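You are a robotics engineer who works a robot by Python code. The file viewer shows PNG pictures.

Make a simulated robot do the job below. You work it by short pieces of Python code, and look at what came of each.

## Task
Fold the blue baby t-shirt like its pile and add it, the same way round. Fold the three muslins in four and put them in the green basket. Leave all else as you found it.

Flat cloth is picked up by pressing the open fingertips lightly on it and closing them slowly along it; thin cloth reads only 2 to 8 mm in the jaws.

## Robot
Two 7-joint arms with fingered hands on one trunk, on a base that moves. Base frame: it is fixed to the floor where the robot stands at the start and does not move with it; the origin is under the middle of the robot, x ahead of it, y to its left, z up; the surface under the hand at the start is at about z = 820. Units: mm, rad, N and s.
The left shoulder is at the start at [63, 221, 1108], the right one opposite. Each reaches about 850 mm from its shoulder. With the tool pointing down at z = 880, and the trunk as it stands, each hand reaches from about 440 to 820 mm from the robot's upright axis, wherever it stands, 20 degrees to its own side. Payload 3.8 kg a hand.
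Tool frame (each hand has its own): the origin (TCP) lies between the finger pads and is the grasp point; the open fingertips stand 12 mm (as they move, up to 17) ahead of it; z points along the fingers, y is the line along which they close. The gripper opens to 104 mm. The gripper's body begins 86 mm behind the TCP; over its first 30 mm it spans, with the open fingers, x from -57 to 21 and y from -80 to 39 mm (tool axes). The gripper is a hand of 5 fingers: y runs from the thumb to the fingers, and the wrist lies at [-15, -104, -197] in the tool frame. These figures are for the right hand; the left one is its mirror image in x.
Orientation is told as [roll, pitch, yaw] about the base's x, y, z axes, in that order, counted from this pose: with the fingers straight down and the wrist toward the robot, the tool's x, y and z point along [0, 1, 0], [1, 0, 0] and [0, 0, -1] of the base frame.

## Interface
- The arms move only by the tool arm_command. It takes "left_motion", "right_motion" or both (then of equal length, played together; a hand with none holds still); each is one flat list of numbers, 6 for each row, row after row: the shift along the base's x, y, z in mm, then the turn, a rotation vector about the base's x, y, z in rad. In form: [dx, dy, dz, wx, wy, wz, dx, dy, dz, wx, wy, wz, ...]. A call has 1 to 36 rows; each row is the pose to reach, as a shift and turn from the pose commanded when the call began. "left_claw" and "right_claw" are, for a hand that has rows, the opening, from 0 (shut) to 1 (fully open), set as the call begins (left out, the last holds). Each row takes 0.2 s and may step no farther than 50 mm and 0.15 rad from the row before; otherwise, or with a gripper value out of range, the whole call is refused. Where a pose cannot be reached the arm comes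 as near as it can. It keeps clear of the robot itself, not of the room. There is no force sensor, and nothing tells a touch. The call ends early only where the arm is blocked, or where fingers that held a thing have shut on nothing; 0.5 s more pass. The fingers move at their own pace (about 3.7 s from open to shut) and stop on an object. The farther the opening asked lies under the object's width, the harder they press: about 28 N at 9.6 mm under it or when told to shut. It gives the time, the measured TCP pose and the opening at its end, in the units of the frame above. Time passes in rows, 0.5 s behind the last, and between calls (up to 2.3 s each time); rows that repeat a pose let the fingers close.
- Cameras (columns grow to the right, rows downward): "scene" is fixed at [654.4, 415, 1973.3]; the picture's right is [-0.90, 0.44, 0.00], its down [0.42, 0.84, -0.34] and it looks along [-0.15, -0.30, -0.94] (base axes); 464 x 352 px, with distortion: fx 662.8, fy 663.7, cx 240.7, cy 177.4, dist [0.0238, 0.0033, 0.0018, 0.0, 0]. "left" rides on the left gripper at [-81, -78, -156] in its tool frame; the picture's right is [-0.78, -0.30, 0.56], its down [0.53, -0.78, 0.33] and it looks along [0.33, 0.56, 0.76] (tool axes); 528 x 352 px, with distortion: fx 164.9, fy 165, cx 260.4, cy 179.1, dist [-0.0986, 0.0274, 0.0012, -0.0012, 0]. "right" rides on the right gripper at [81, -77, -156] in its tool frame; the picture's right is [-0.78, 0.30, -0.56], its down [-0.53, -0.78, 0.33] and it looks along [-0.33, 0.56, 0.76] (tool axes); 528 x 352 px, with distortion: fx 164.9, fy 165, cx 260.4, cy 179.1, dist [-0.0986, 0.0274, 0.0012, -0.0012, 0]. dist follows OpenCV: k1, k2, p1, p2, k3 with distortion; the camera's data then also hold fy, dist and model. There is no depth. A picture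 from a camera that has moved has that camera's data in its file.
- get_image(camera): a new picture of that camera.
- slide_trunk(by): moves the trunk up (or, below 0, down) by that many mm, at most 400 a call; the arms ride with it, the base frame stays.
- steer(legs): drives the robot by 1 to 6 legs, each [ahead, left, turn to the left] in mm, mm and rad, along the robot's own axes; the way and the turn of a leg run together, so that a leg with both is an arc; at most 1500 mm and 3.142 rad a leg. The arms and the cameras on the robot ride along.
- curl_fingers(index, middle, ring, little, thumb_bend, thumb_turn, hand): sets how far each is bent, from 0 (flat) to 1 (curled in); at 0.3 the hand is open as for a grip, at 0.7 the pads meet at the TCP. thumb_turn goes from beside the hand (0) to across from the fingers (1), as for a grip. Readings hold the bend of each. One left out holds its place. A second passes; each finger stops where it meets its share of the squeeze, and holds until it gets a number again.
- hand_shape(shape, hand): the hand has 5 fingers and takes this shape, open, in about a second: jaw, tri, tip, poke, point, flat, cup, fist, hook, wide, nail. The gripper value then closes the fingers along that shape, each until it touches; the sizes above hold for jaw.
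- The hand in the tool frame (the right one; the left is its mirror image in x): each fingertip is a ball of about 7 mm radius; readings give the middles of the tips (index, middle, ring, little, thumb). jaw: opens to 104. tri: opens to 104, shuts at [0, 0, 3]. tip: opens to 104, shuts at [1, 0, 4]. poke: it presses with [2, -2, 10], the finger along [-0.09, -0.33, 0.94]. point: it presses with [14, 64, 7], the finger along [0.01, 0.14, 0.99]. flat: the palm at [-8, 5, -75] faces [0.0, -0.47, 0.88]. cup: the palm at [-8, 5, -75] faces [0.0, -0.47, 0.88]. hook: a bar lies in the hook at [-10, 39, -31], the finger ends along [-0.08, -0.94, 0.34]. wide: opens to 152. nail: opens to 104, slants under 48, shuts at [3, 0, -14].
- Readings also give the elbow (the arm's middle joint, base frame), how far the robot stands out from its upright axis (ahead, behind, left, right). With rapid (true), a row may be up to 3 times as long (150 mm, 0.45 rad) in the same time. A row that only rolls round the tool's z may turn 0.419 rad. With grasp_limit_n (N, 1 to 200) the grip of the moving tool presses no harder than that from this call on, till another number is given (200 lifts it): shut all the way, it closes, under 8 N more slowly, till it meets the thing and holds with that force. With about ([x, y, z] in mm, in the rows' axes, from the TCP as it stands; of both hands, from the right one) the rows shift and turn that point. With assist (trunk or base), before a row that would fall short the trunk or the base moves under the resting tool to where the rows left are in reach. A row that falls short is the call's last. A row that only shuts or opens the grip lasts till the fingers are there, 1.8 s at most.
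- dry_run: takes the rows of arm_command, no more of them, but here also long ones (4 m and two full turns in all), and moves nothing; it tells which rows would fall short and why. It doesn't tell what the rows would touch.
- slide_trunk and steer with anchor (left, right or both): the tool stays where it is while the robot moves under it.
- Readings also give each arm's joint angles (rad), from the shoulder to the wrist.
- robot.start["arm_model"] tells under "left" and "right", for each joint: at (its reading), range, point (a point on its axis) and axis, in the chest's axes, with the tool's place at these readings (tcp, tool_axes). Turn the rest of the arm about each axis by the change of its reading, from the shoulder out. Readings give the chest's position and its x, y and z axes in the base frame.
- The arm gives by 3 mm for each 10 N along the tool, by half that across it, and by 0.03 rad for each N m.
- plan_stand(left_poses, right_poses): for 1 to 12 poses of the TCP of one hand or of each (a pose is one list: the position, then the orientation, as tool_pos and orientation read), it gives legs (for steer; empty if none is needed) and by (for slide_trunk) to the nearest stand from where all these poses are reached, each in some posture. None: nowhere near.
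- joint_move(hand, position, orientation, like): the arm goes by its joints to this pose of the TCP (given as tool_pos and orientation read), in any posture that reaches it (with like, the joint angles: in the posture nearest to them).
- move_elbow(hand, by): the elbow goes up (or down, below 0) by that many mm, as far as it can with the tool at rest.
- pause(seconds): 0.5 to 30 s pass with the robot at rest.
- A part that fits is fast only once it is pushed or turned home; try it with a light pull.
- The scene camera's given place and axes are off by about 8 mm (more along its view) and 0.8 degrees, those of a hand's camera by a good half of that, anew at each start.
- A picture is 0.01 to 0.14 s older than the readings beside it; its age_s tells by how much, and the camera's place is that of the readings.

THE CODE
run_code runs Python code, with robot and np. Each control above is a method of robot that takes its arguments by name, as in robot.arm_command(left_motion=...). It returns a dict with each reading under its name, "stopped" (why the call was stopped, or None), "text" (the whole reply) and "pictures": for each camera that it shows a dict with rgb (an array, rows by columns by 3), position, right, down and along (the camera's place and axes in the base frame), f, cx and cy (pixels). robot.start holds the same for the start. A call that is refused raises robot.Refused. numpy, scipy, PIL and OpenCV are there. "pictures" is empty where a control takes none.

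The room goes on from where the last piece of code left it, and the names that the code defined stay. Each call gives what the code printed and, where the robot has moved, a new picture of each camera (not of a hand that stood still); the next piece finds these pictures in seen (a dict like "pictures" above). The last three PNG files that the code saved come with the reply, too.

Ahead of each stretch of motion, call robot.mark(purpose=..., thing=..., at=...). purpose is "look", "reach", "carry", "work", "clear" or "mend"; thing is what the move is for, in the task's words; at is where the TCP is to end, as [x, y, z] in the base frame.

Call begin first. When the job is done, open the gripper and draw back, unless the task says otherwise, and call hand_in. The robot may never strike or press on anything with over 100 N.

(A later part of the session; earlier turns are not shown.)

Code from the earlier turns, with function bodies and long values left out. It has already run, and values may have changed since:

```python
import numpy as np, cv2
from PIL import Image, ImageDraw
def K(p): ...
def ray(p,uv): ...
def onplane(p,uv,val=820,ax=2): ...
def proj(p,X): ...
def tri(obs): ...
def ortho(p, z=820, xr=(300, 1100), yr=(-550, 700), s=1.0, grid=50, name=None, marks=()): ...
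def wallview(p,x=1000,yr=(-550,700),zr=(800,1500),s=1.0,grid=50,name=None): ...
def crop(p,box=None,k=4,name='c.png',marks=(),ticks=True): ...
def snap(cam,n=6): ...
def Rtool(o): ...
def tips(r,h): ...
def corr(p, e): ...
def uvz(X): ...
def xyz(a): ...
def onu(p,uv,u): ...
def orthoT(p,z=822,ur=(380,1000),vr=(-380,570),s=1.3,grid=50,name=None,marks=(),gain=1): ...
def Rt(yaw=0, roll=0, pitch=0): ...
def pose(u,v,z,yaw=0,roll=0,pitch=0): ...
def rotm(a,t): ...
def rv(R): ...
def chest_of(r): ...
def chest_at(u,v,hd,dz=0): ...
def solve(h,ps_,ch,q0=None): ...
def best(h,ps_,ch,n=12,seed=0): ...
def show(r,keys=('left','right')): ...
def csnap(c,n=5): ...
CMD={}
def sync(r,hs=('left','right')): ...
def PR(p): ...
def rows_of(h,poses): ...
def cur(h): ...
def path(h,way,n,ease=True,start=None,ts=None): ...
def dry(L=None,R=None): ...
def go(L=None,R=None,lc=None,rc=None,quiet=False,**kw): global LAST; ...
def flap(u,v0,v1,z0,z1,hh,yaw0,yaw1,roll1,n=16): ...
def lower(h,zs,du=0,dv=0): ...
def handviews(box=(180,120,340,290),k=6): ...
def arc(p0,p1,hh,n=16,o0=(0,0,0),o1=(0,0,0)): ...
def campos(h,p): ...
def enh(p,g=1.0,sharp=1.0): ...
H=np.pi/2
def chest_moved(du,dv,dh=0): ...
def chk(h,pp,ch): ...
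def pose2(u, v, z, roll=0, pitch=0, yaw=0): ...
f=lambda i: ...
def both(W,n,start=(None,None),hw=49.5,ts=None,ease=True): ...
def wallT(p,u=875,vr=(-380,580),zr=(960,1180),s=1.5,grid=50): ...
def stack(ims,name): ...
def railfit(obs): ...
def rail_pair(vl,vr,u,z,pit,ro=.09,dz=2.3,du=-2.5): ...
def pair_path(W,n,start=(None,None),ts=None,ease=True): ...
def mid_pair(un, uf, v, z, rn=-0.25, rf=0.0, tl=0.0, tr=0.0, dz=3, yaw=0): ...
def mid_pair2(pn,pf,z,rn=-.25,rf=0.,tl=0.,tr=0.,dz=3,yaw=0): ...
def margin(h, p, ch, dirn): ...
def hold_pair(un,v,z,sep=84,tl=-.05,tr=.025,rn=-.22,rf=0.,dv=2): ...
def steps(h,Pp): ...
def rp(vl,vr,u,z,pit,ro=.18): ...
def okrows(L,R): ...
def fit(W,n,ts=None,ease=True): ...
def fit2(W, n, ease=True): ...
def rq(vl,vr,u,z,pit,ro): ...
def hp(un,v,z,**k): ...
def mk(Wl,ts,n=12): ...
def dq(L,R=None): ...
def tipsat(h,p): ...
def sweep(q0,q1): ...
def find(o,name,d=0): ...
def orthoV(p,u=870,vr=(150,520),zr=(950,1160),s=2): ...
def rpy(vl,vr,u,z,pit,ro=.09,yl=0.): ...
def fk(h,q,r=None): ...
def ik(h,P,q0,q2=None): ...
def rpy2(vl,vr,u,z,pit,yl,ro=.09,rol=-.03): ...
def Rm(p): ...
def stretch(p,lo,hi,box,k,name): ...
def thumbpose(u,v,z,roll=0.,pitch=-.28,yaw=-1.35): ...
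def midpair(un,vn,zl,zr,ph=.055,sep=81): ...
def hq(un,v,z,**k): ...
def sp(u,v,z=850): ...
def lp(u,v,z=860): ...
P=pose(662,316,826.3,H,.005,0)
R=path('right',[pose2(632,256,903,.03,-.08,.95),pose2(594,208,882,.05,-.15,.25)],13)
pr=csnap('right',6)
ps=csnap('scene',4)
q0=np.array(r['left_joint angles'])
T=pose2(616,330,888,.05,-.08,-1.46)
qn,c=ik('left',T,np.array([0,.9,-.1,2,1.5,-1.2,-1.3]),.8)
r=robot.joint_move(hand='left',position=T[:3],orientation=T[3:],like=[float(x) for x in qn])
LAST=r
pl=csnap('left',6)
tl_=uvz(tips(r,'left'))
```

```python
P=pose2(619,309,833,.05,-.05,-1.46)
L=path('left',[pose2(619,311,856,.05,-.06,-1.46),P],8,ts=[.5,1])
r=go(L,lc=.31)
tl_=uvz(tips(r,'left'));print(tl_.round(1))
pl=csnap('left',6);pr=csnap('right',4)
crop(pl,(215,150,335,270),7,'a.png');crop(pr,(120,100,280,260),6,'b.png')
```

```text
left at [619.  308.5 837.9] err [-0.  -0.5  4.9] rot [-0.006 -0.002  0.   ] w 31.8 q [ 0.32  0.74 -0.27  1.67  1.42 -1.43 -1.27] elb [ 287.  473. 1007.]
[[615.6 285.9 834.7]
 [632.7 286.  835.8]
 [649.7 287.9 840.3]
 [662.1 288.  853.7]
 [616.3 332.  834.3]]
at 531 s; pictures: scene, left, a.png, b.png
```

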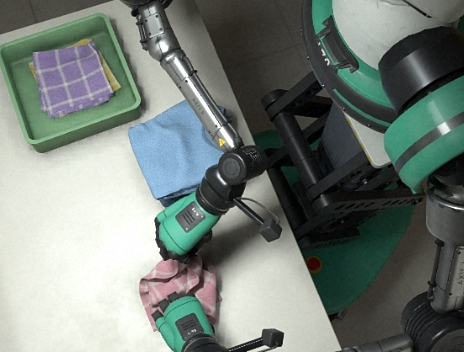

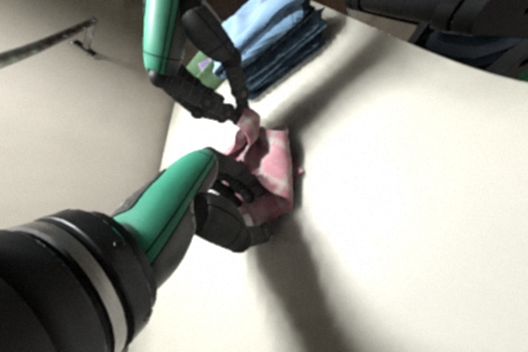

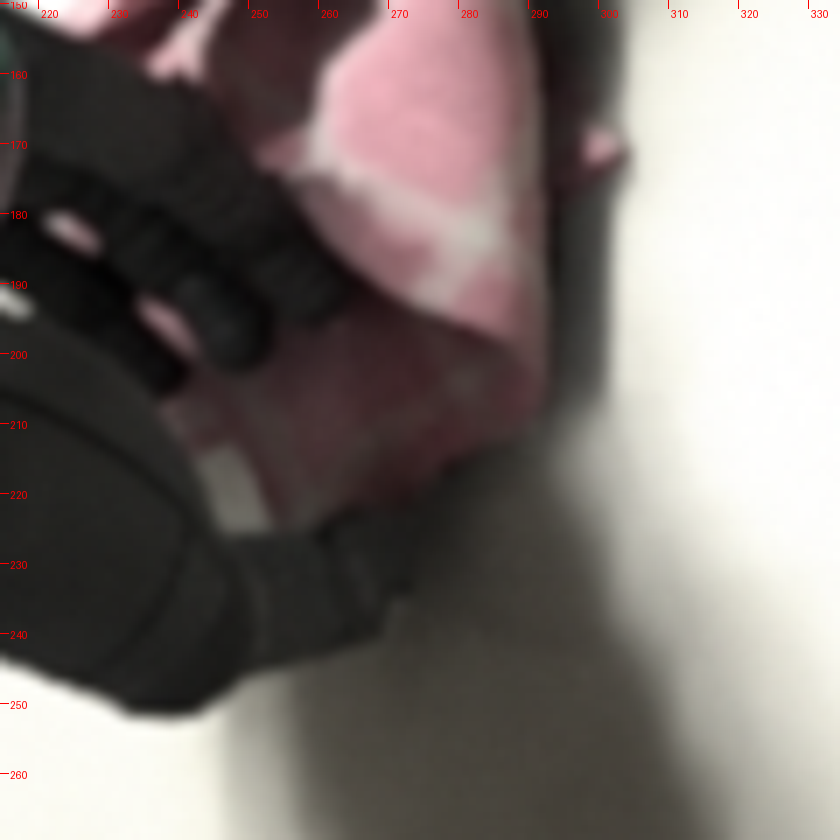

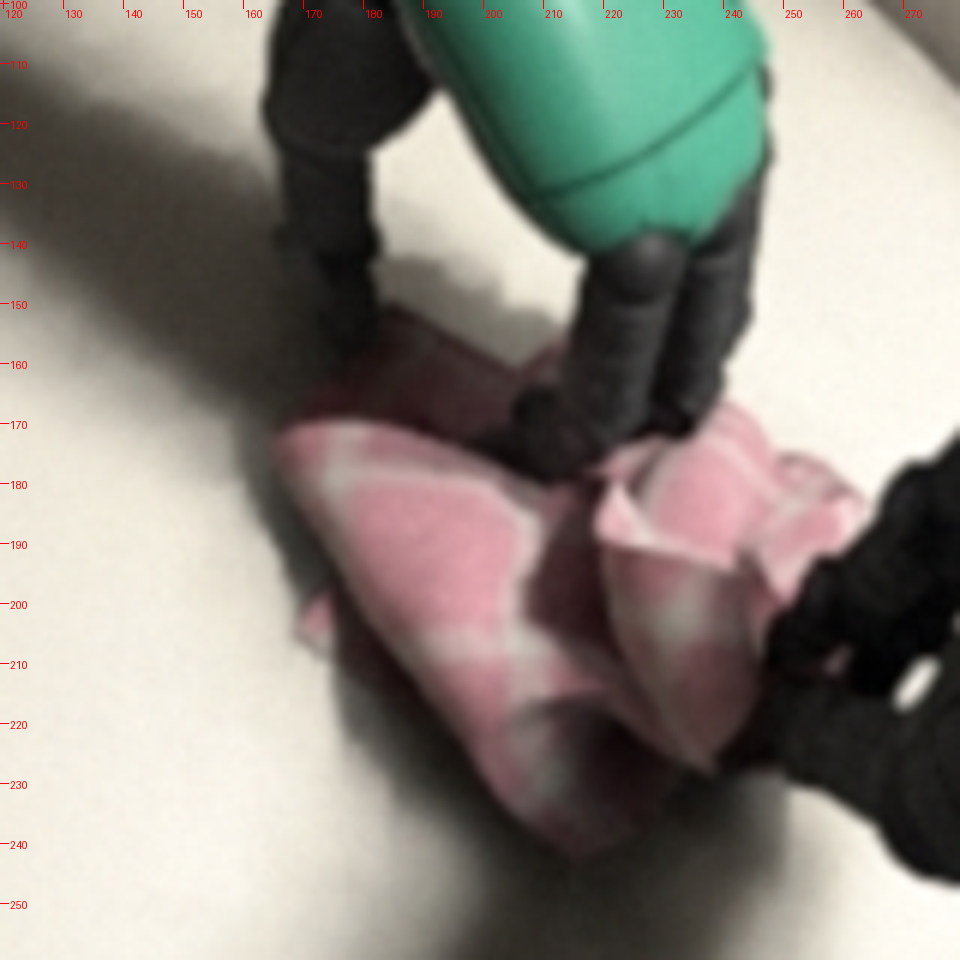

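```python
P=pose2(619,309,833.8,.05,-.05,-1.46)
r=go([P]*7,lc=0,grasp_limit_n=10)
print(uvz(tips(r,'left')).round(1))
L=path('left',[pose2(619,311,853,.05,-.05,-1.46),pose2(621,326,895,.05,-.08,-1.35)],9,ts=[.45,1])
r=go(L)
print(uvz(tips(r,'left')).round(1))
pl=csnap('left',6);pr=csnap('right',4)
crop(pl,(215,130,355,270),6,'a.png');crop(pr,(100,70,280,260),5,'b.png')
```

```text
left at [619.3 307.2 839.1] err [ 0.3 -1.8  5.3] rot [-0.006 -0.007 -0.001] w 0.0 q [ 0.32  0.74 -0.27  1.68  1.42 -1.43 -1.26] elb [ 287.  473. 1007.]
[[613.4 300.7 834.2]
 [632.2 305.2 835. ]
 [646.8 309.7 840.4]
 [659.8 310.6 853.7]
 [618.6 315.1 834.3]]
left at [621.1 325.4 895.7] err [ 0.1 -0.6  0.7] rot [-0.004 -0.001  0.002] w 0.0 q [ 0.3   0.8  -0.16  1.78  1.49 -1.45 -1.11] elb [ 279.  489. 1021.]
[[615.9 318.2 891. ]
 [634.4 324.7 890.3]
 [648.1 331.  896.8]
 [661.  333.8 910.1]
 [618.7 332.7 889.3]]
at 537 s; pictures: scene, left, a.png, b.png
```

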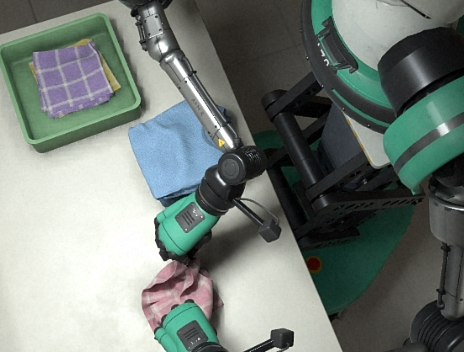

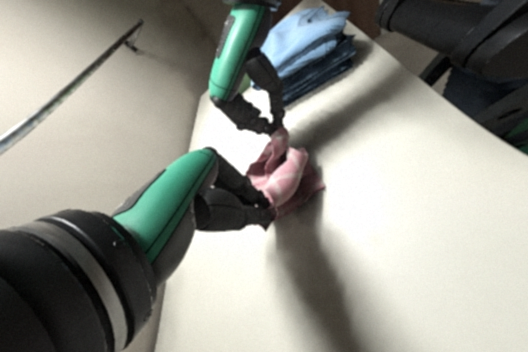

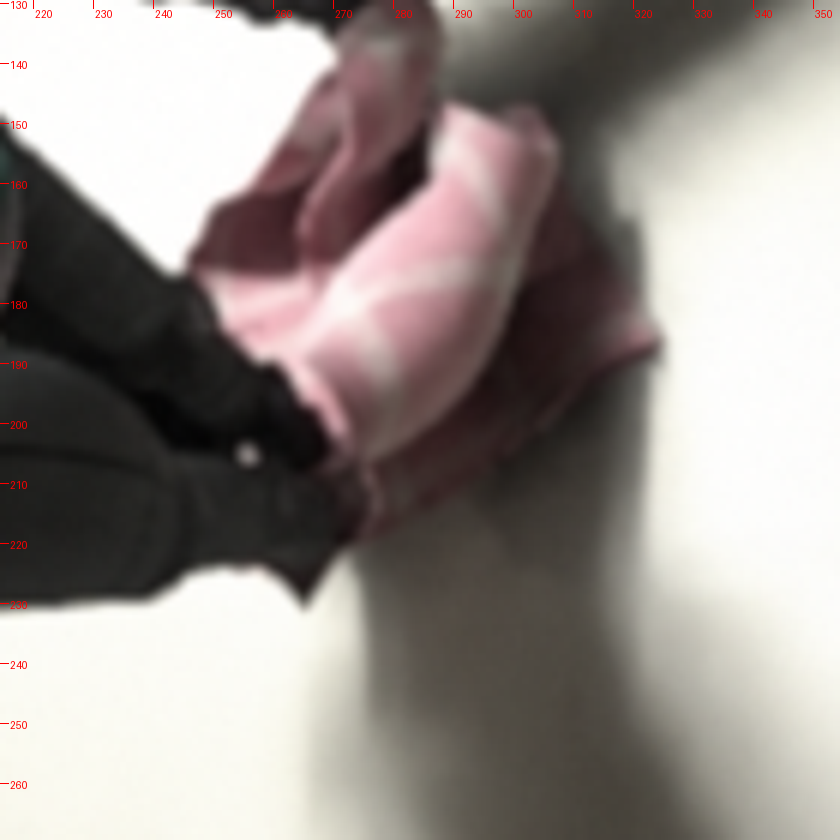

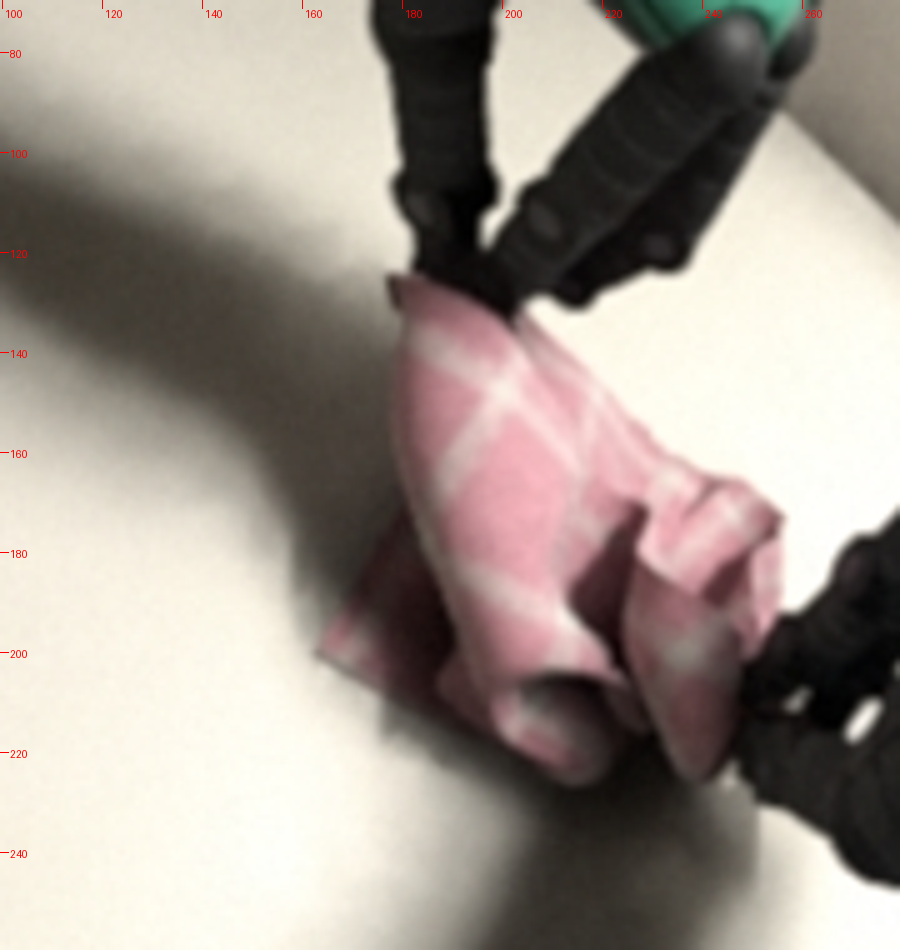

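```python
def pp(u,z,pit,vl=405,vr=193,ro=.05): return pose2(u,vl,z+2.5,-ro,pit,0),pose2(u,vr,z-2.5,ro,pit,0)
W=[(pose2(640,368,965,0,-.1,-.85),pose2(628,198,955,.05,-.15,.15)),(pose2(690,396,1045,-.03,-.15,-.3),pose2(686,194,1038,.05,-.15,.05)),pp(728,1102,-.15,403)]
L,R=fit2(W,18)
print(len(L),dq(L,R),steps('left',L),steps('right',R))
r=go(L,R)
pl=csnap('left',6);pr=csnap('right',6);ps=csnap('scene',4)
M=Image.new('RGB',(1480,700))
for i,p in enumerate([pl,pr]): M.paste(orthoV(p,726,(120,490),(800,1150)),(740*i,0))
M.save('c.png');crop(ps,(40,230,200,352),6,'a.png')
```

```text
18 every row is in reach (np.float64(17.5), 0.098) (np.float64(18.0), 0.018)
left at [ 727.9  402.8 1105.2] err [-0.1 -0.2  0.7] rot [0.    0.002 0.003] w 0.0 q [ 0.74  0.86 -0.17  1.89  0.88 -1.51  0.34] elb [ 347.  504. 1082.]
right at [ 727.   192.7 1098.9] err [-1.  -0.3 -0.6] rot [-0.001  0.001  0.006] w 0.0 q [ 1.63  0.12 -1.38  1.54  0.77 -1.6   1.4 ] elb [ 536. -151. 1217.]
at 543 s; pictures: scene, right, left, c.png, a.png
```

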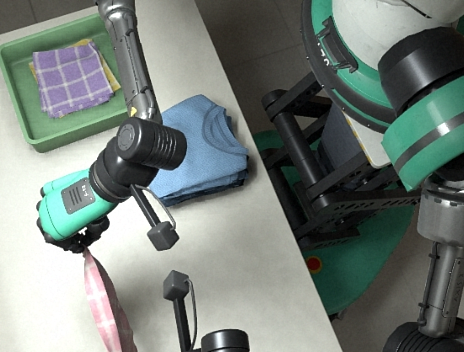

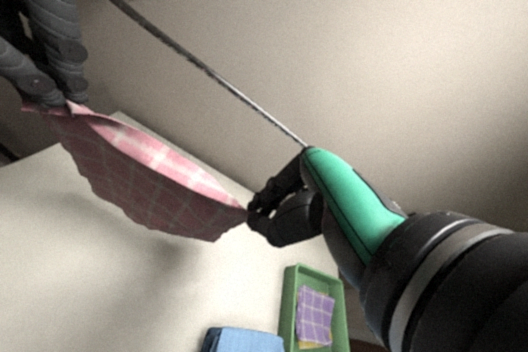

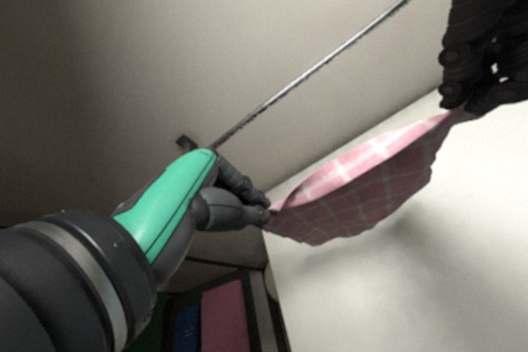

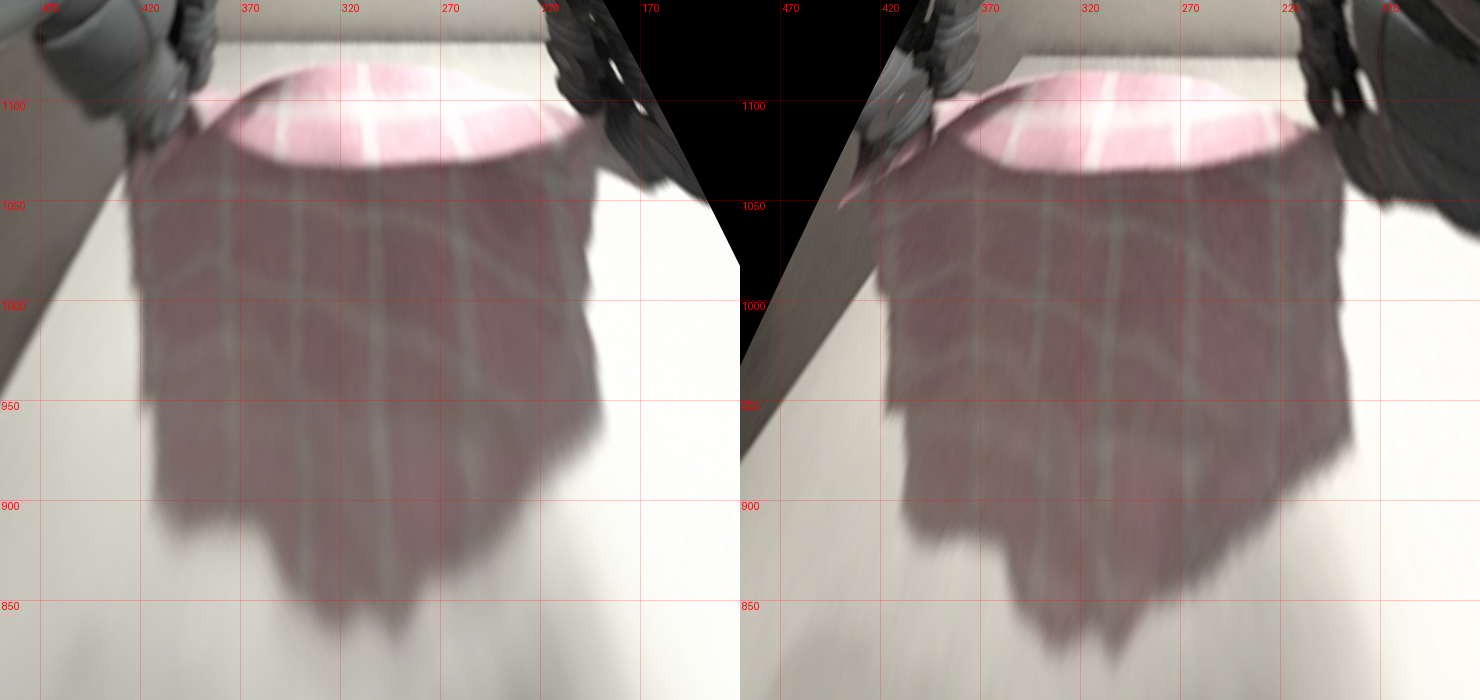

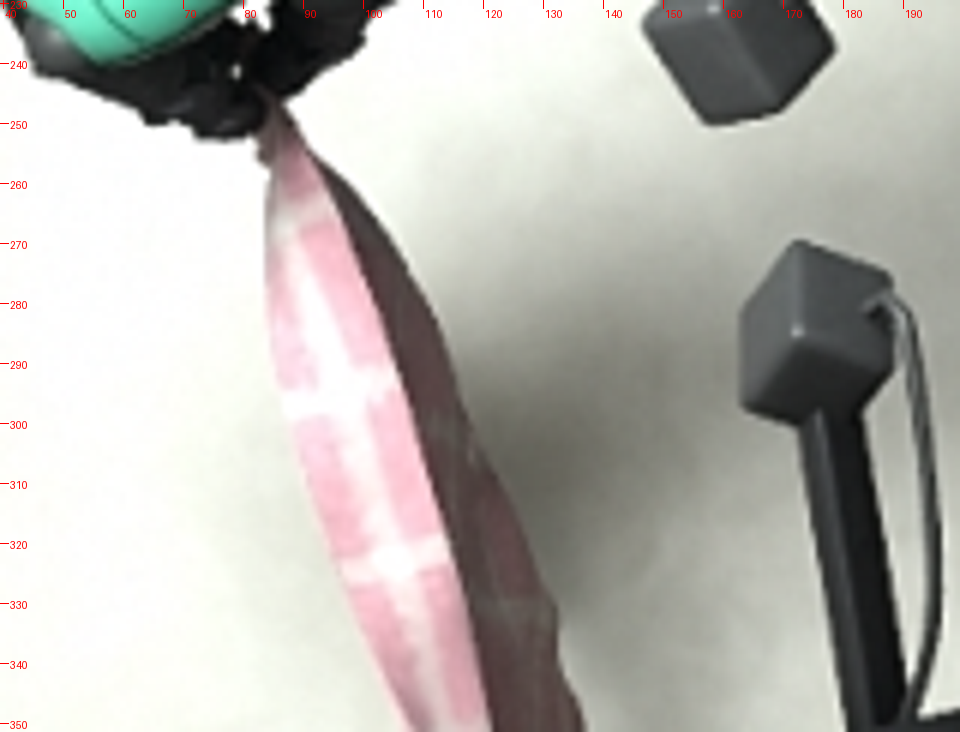

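```python
W=[pp(716,1058,-.16,404),pp(650,1006,-.18,404),pp(588,958,-.2,404),pp(538,920,-.2,404)]
L,R=fit2(W,16)
print(len(L),dq(L,R),steps('left',L),steps('right',R))
robot.mark(purpose='work',thing='pink muslin',at=list(map(float,pp(660,845,0)[0][:3])))
r=go(L,R)
pl=csnap('left',6);pr=csnap('right',6);ps=csnap('scene',6)
orthoT(ps,823,(480,780),(120,480),2.8,50,'a.png',gain=1.1)
orthoT(pr,822,(480,780),(120,480),2.8,50,'b.png',gain=1.2)
orthoT(pl,827,(480,780),(120,480),2.8,50,'c.png',gain=1.2)
```

```text
16 every row is in reach (np.float64(23.3), 0.007) (np.float64(23.3), 0.007)
left at [537.7 404.3 922.5] err [-0.3  0.3  0. ] rot [ 0.001 -0.001  0.005] w 0.0 q [-0.61  0.58  0.54  2.47  0.75 -1.03  0.13] elb [  77.  441. 1016.]
right at [537.1 192.7 916.8] err [-0.9 -0.3 -0.7] rot [ 0.001 -0.001  0.005] w 0.0 q [ 1.34  0.06 -1.78  2.    0.41 -1.83  1.97] elb [ 520. -136. 1122.]
at 547 s; pictures: scene, right, left, a.png, b.png, c.png
```

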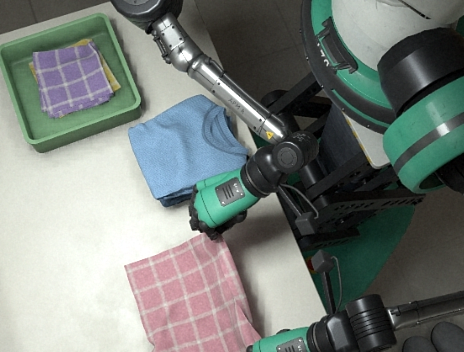

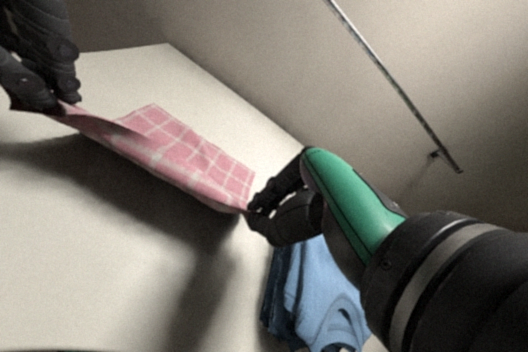

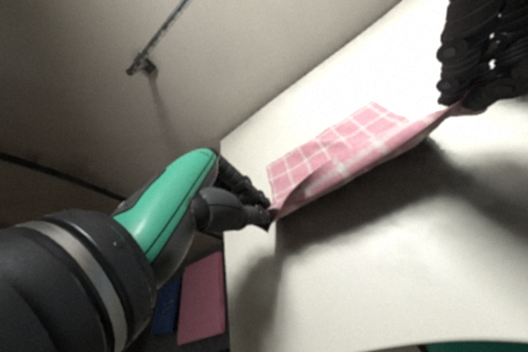

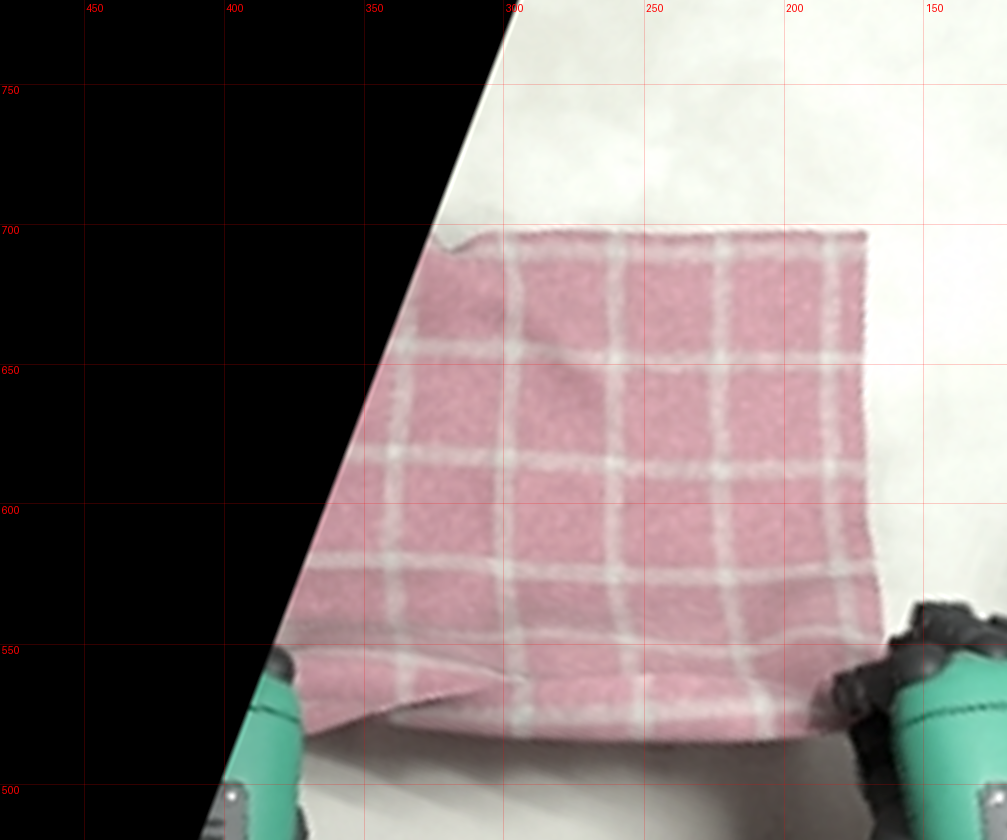

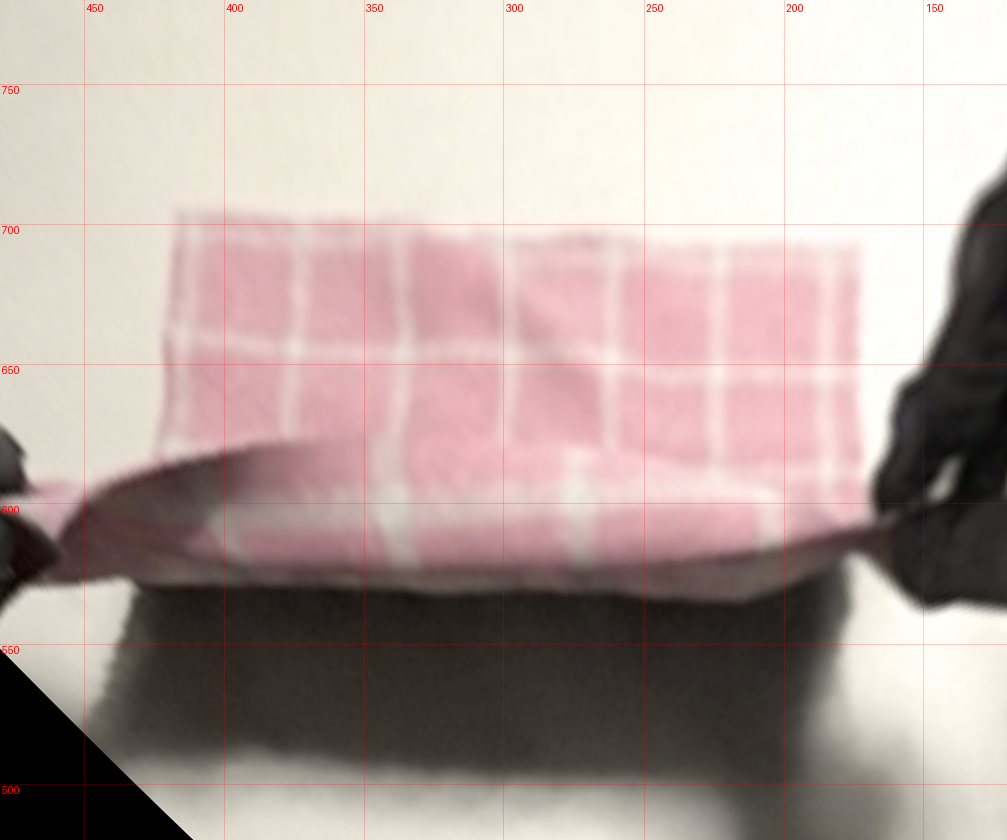

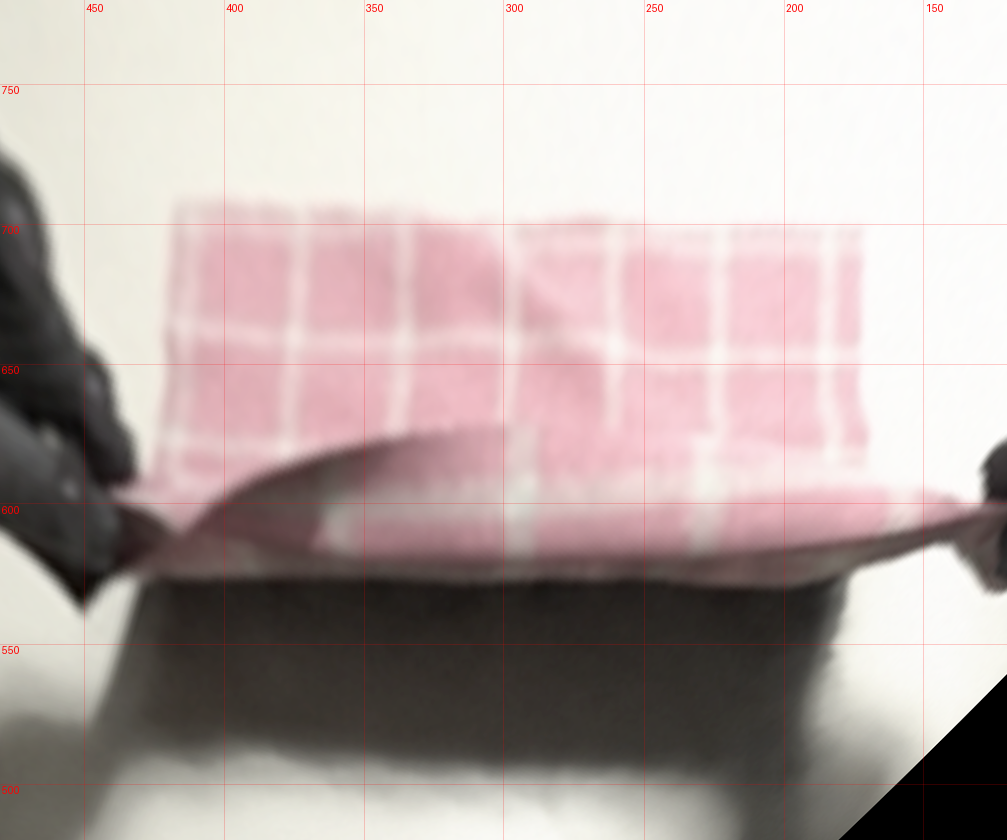

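```python
W=[pp(570,913,-.2,403,192),pp(622,888,-.17,402,191),pp(657,860,-.14,401,190),pp(671,843,-.12,401,190)]
L,R=fit2(W,13)
print(len(L),dq(L,R),steps('left',L),steps('right',R))
r=go(L,R)
pl=csnap('left',6);pr=csnap('right',6);ps=csnap('scene',6)
orthoT(ps,826,(520,760),(130,460),3.2,25,'a.png',gain=1.1)
orthoT(pr,824,(520,760),(130,460),3.2,25,'b.png',gain=1.2)
orthoT(pl,829,(520,760),(130,460),3.2,25,'c.png',gain=1.2)
```

```text
13 every row is in reach (np.float64(15.9), 0.011) (np.float64(15.9), 0.011)
left at [671.3 401.4 846.2] err [0.3 0.4 0.7] rot [-0.001 -0.002  0.001] w 0.0 q [ 0.    0.67  0.    1.92  0.6  -1.    0.19] elb [219. 459. 985.]
right at [670.9 189.9 840. ] err [-0.1 -0.1 -0.5] rot [-0.    -0.002  0.003] w 0.0 q [ 1.3   0.11 -1.78  1.55  0.43 -1.36  1.77] elb [ 516. -152. 1110.]
at 550 s; pictures: scene, right, left, a.png, b.png, c.png
```

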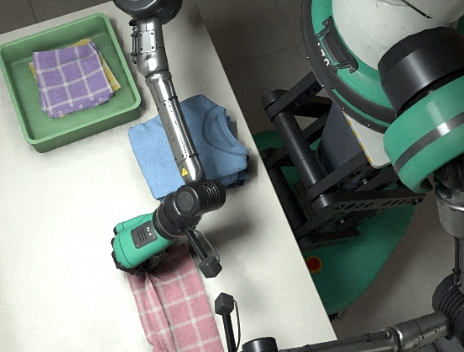

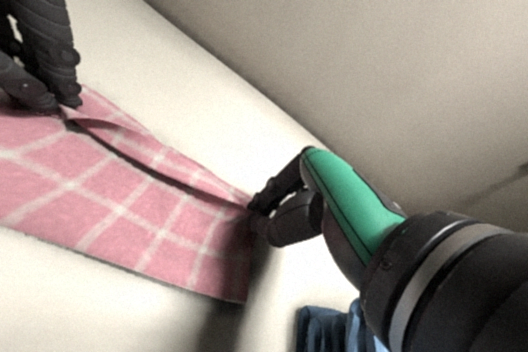

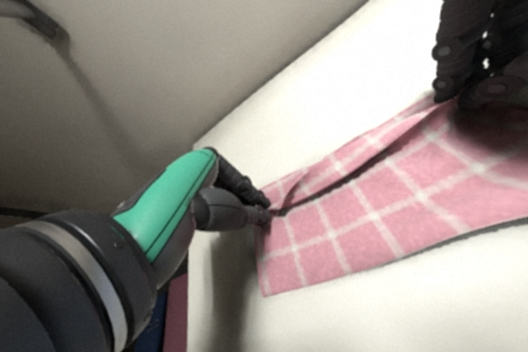

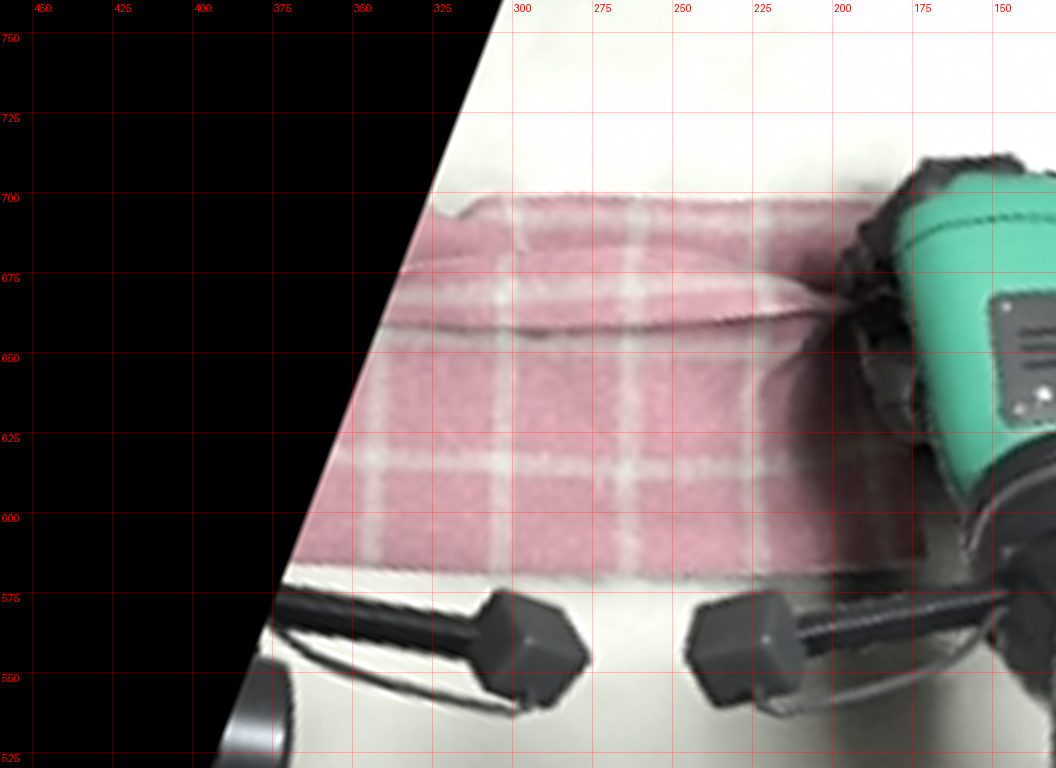

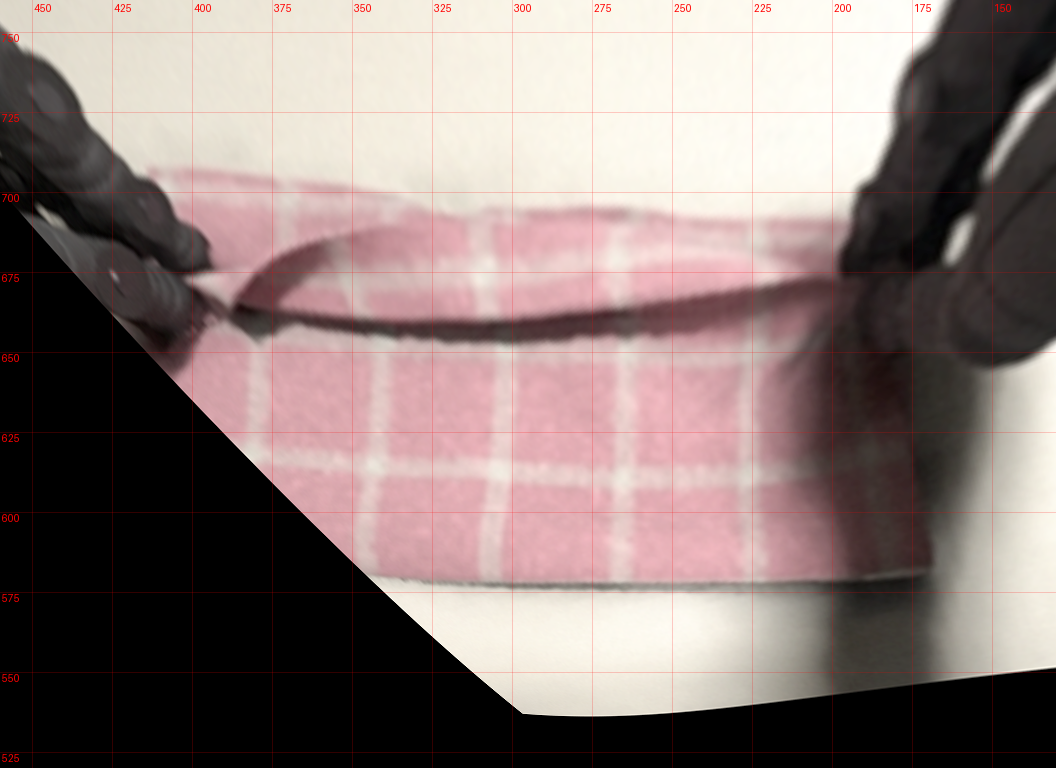

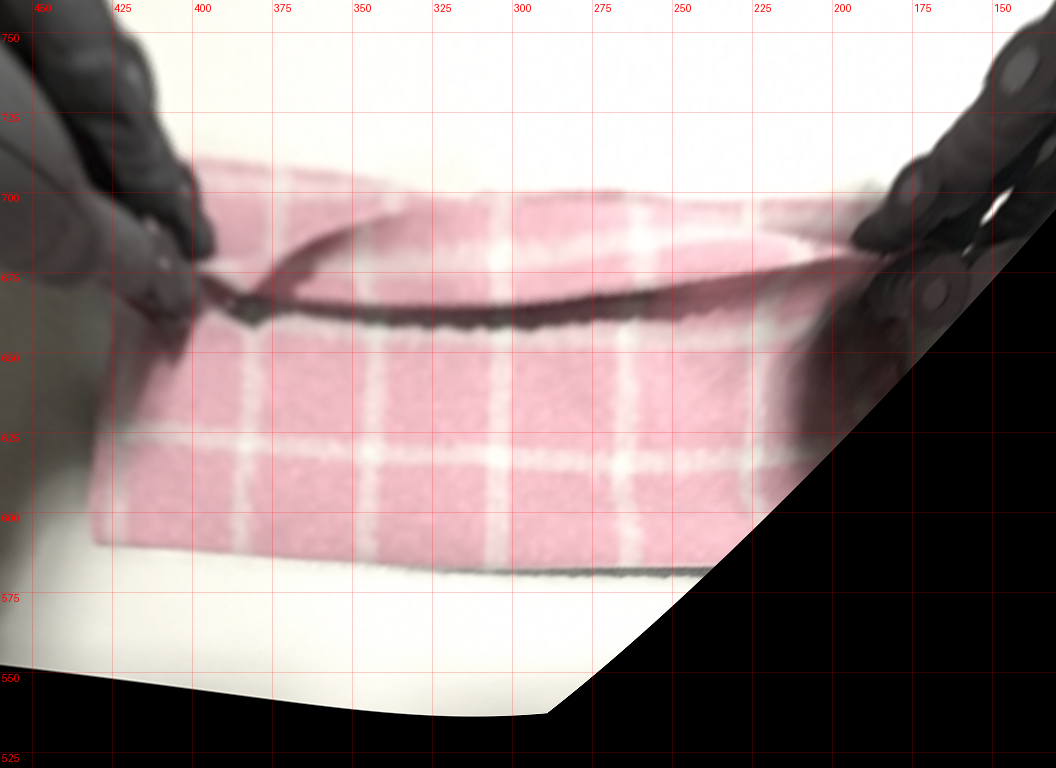

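```python
W=[pp(675,841,-.1,402,189),pp(678,846,-.1,403,188),pp(680,874,-.12,403,188)]
L,R=fit(W,10,ts=[.3,.6,1],ease=False)
r=go(L,R,lc=.42,rc=.42)
pl=csnap('left',6);pr=csnap('right',6);ps=csnap('scene',6)
orthoT(ps,826,(520,760),(130,460),3.2,25,'a.png',gain=1.1)
orthoT(pr,824,(520,760),(130,460),3.2,25,'b.png',gain=1.3)
orthoT(pl,829,(520,760),(130,460),3.2,25,'c.png',gain=1.2)
```

```text
left at [679.5 402.6 877. ] err [-0.5 -0.4  0.5] rot [0.003 0.005 0.   ] w 43.2 q [ 0.07  0.7   0.01  1.95  0.63 -1.1   0.21] elb [234. 466. 990.]
right at [680.  187.8 870.7] err [ 0.  -0.2 -0.8] rot [ 0.003 -0.     0.003] w 44.3 q [ 1.35  0.14 -1.74  1.59  0.49 -1.38  1.74] elb [ 523. -157. 1125.]
at 553 s; pictures: scene, right, left, a.png, b.png, c.png
```

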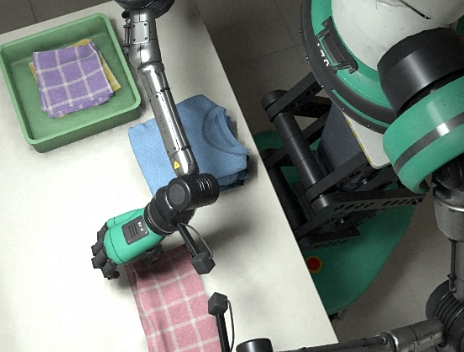

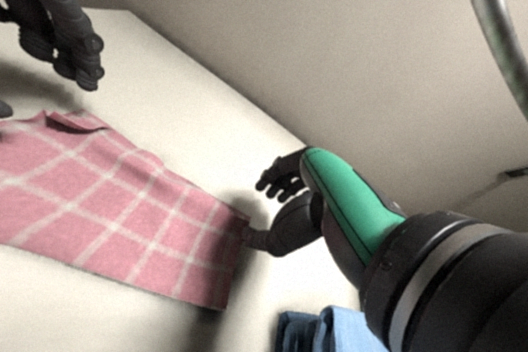

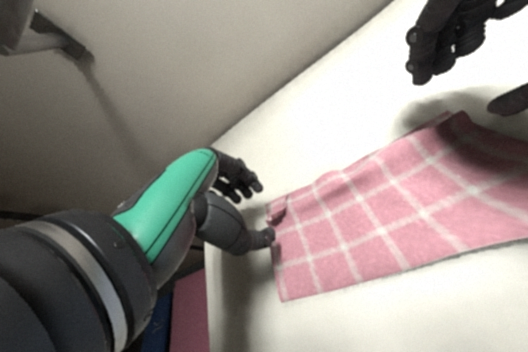

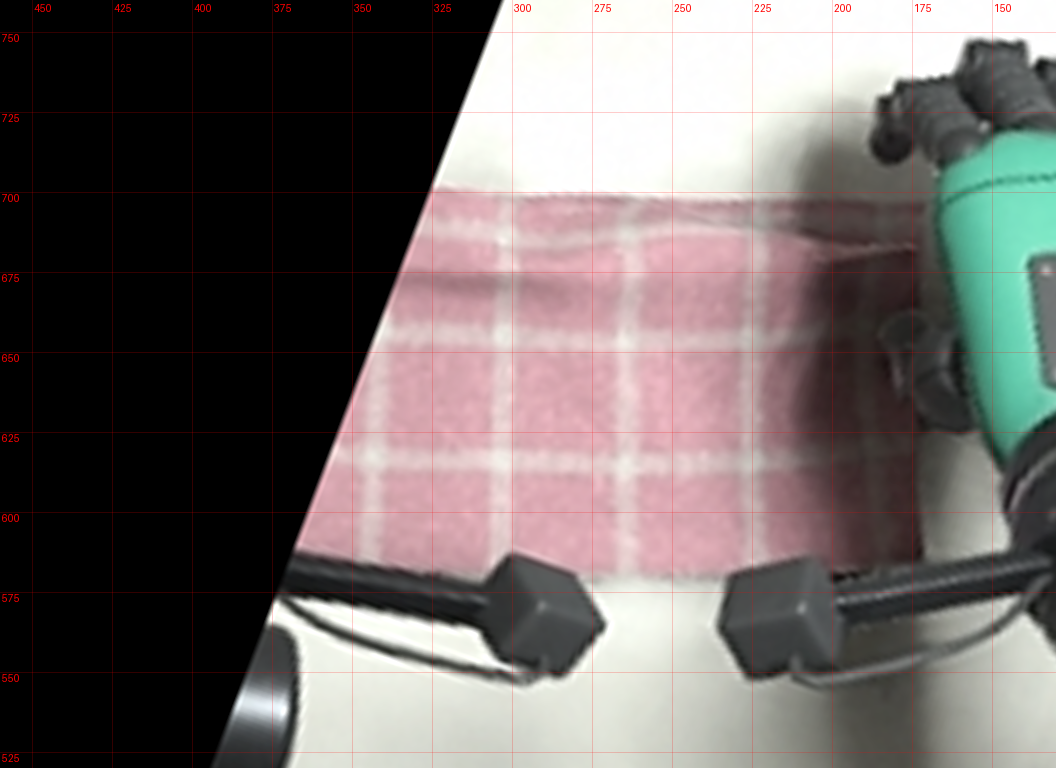

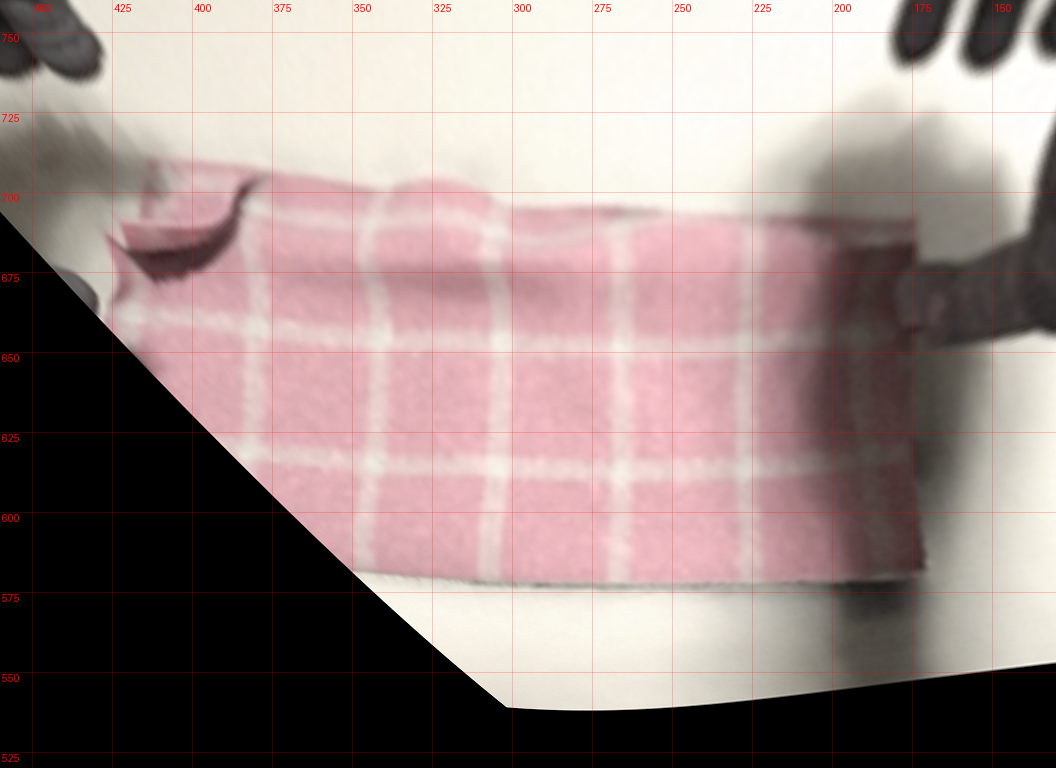

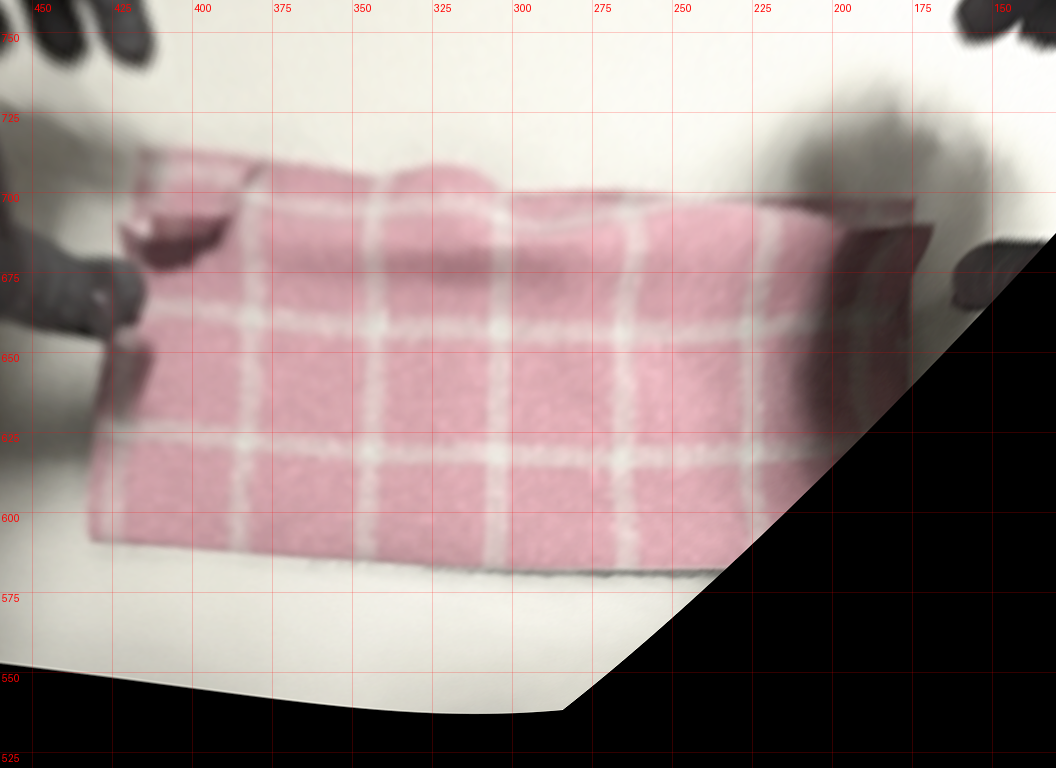

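```python
thumbT=np.array(LAST['left_fingertips'][4])
tp=lambda u,v,z,y=0: thumbpose(u,v,z,-.05,-.2,y)
Lw=[tp(657,407,845),tp(668,408,837.5),tp(712,409,838.5),tp(718,406,862,-.1)]
L=path('left',Lw,12,ts=[.25,.38,.8,1],ease=False)
R=path('right',[pose2(682,200,890,.03,-.08,.7)],12)
print(dq(L,R),steps('left',L),steps('right',R))
r=go(L,R)
pl=csnap('left',6);pr=csnap('right',6)
orthoT(pr,824,(520,760),(130,460),3.2,25,'b.png',gain=1.3)
orthoT(pl,829,(520,760),(130,460),3.2,25,'c.png',gain=1.2)
```

```text
every row is in reach (np.float64(13.6), 0.056) (np.float64(2.4), 0.076)
left at [747.5 403.1 870.9] err [ 0.6 -0.3  0.4] rot [0.003 0.002 0.005] w 43.2 q [ 0.28  0.65 -0.12  1.68  0.72 -0.95  0.01] elb [284. 457. 993.]
right at [681.9 199.5 889.7] err [-0.1 -0.5 -0.3] rot [ 0.005 -0.007  0.003] w 44.3 q [ 1.48  0.3  -1.78  1.63  0.77 -0.82  1.05] elb [ 529. -204. 1162.]
at 556 s; pictures: scene, right, left, b.png, c.png
```

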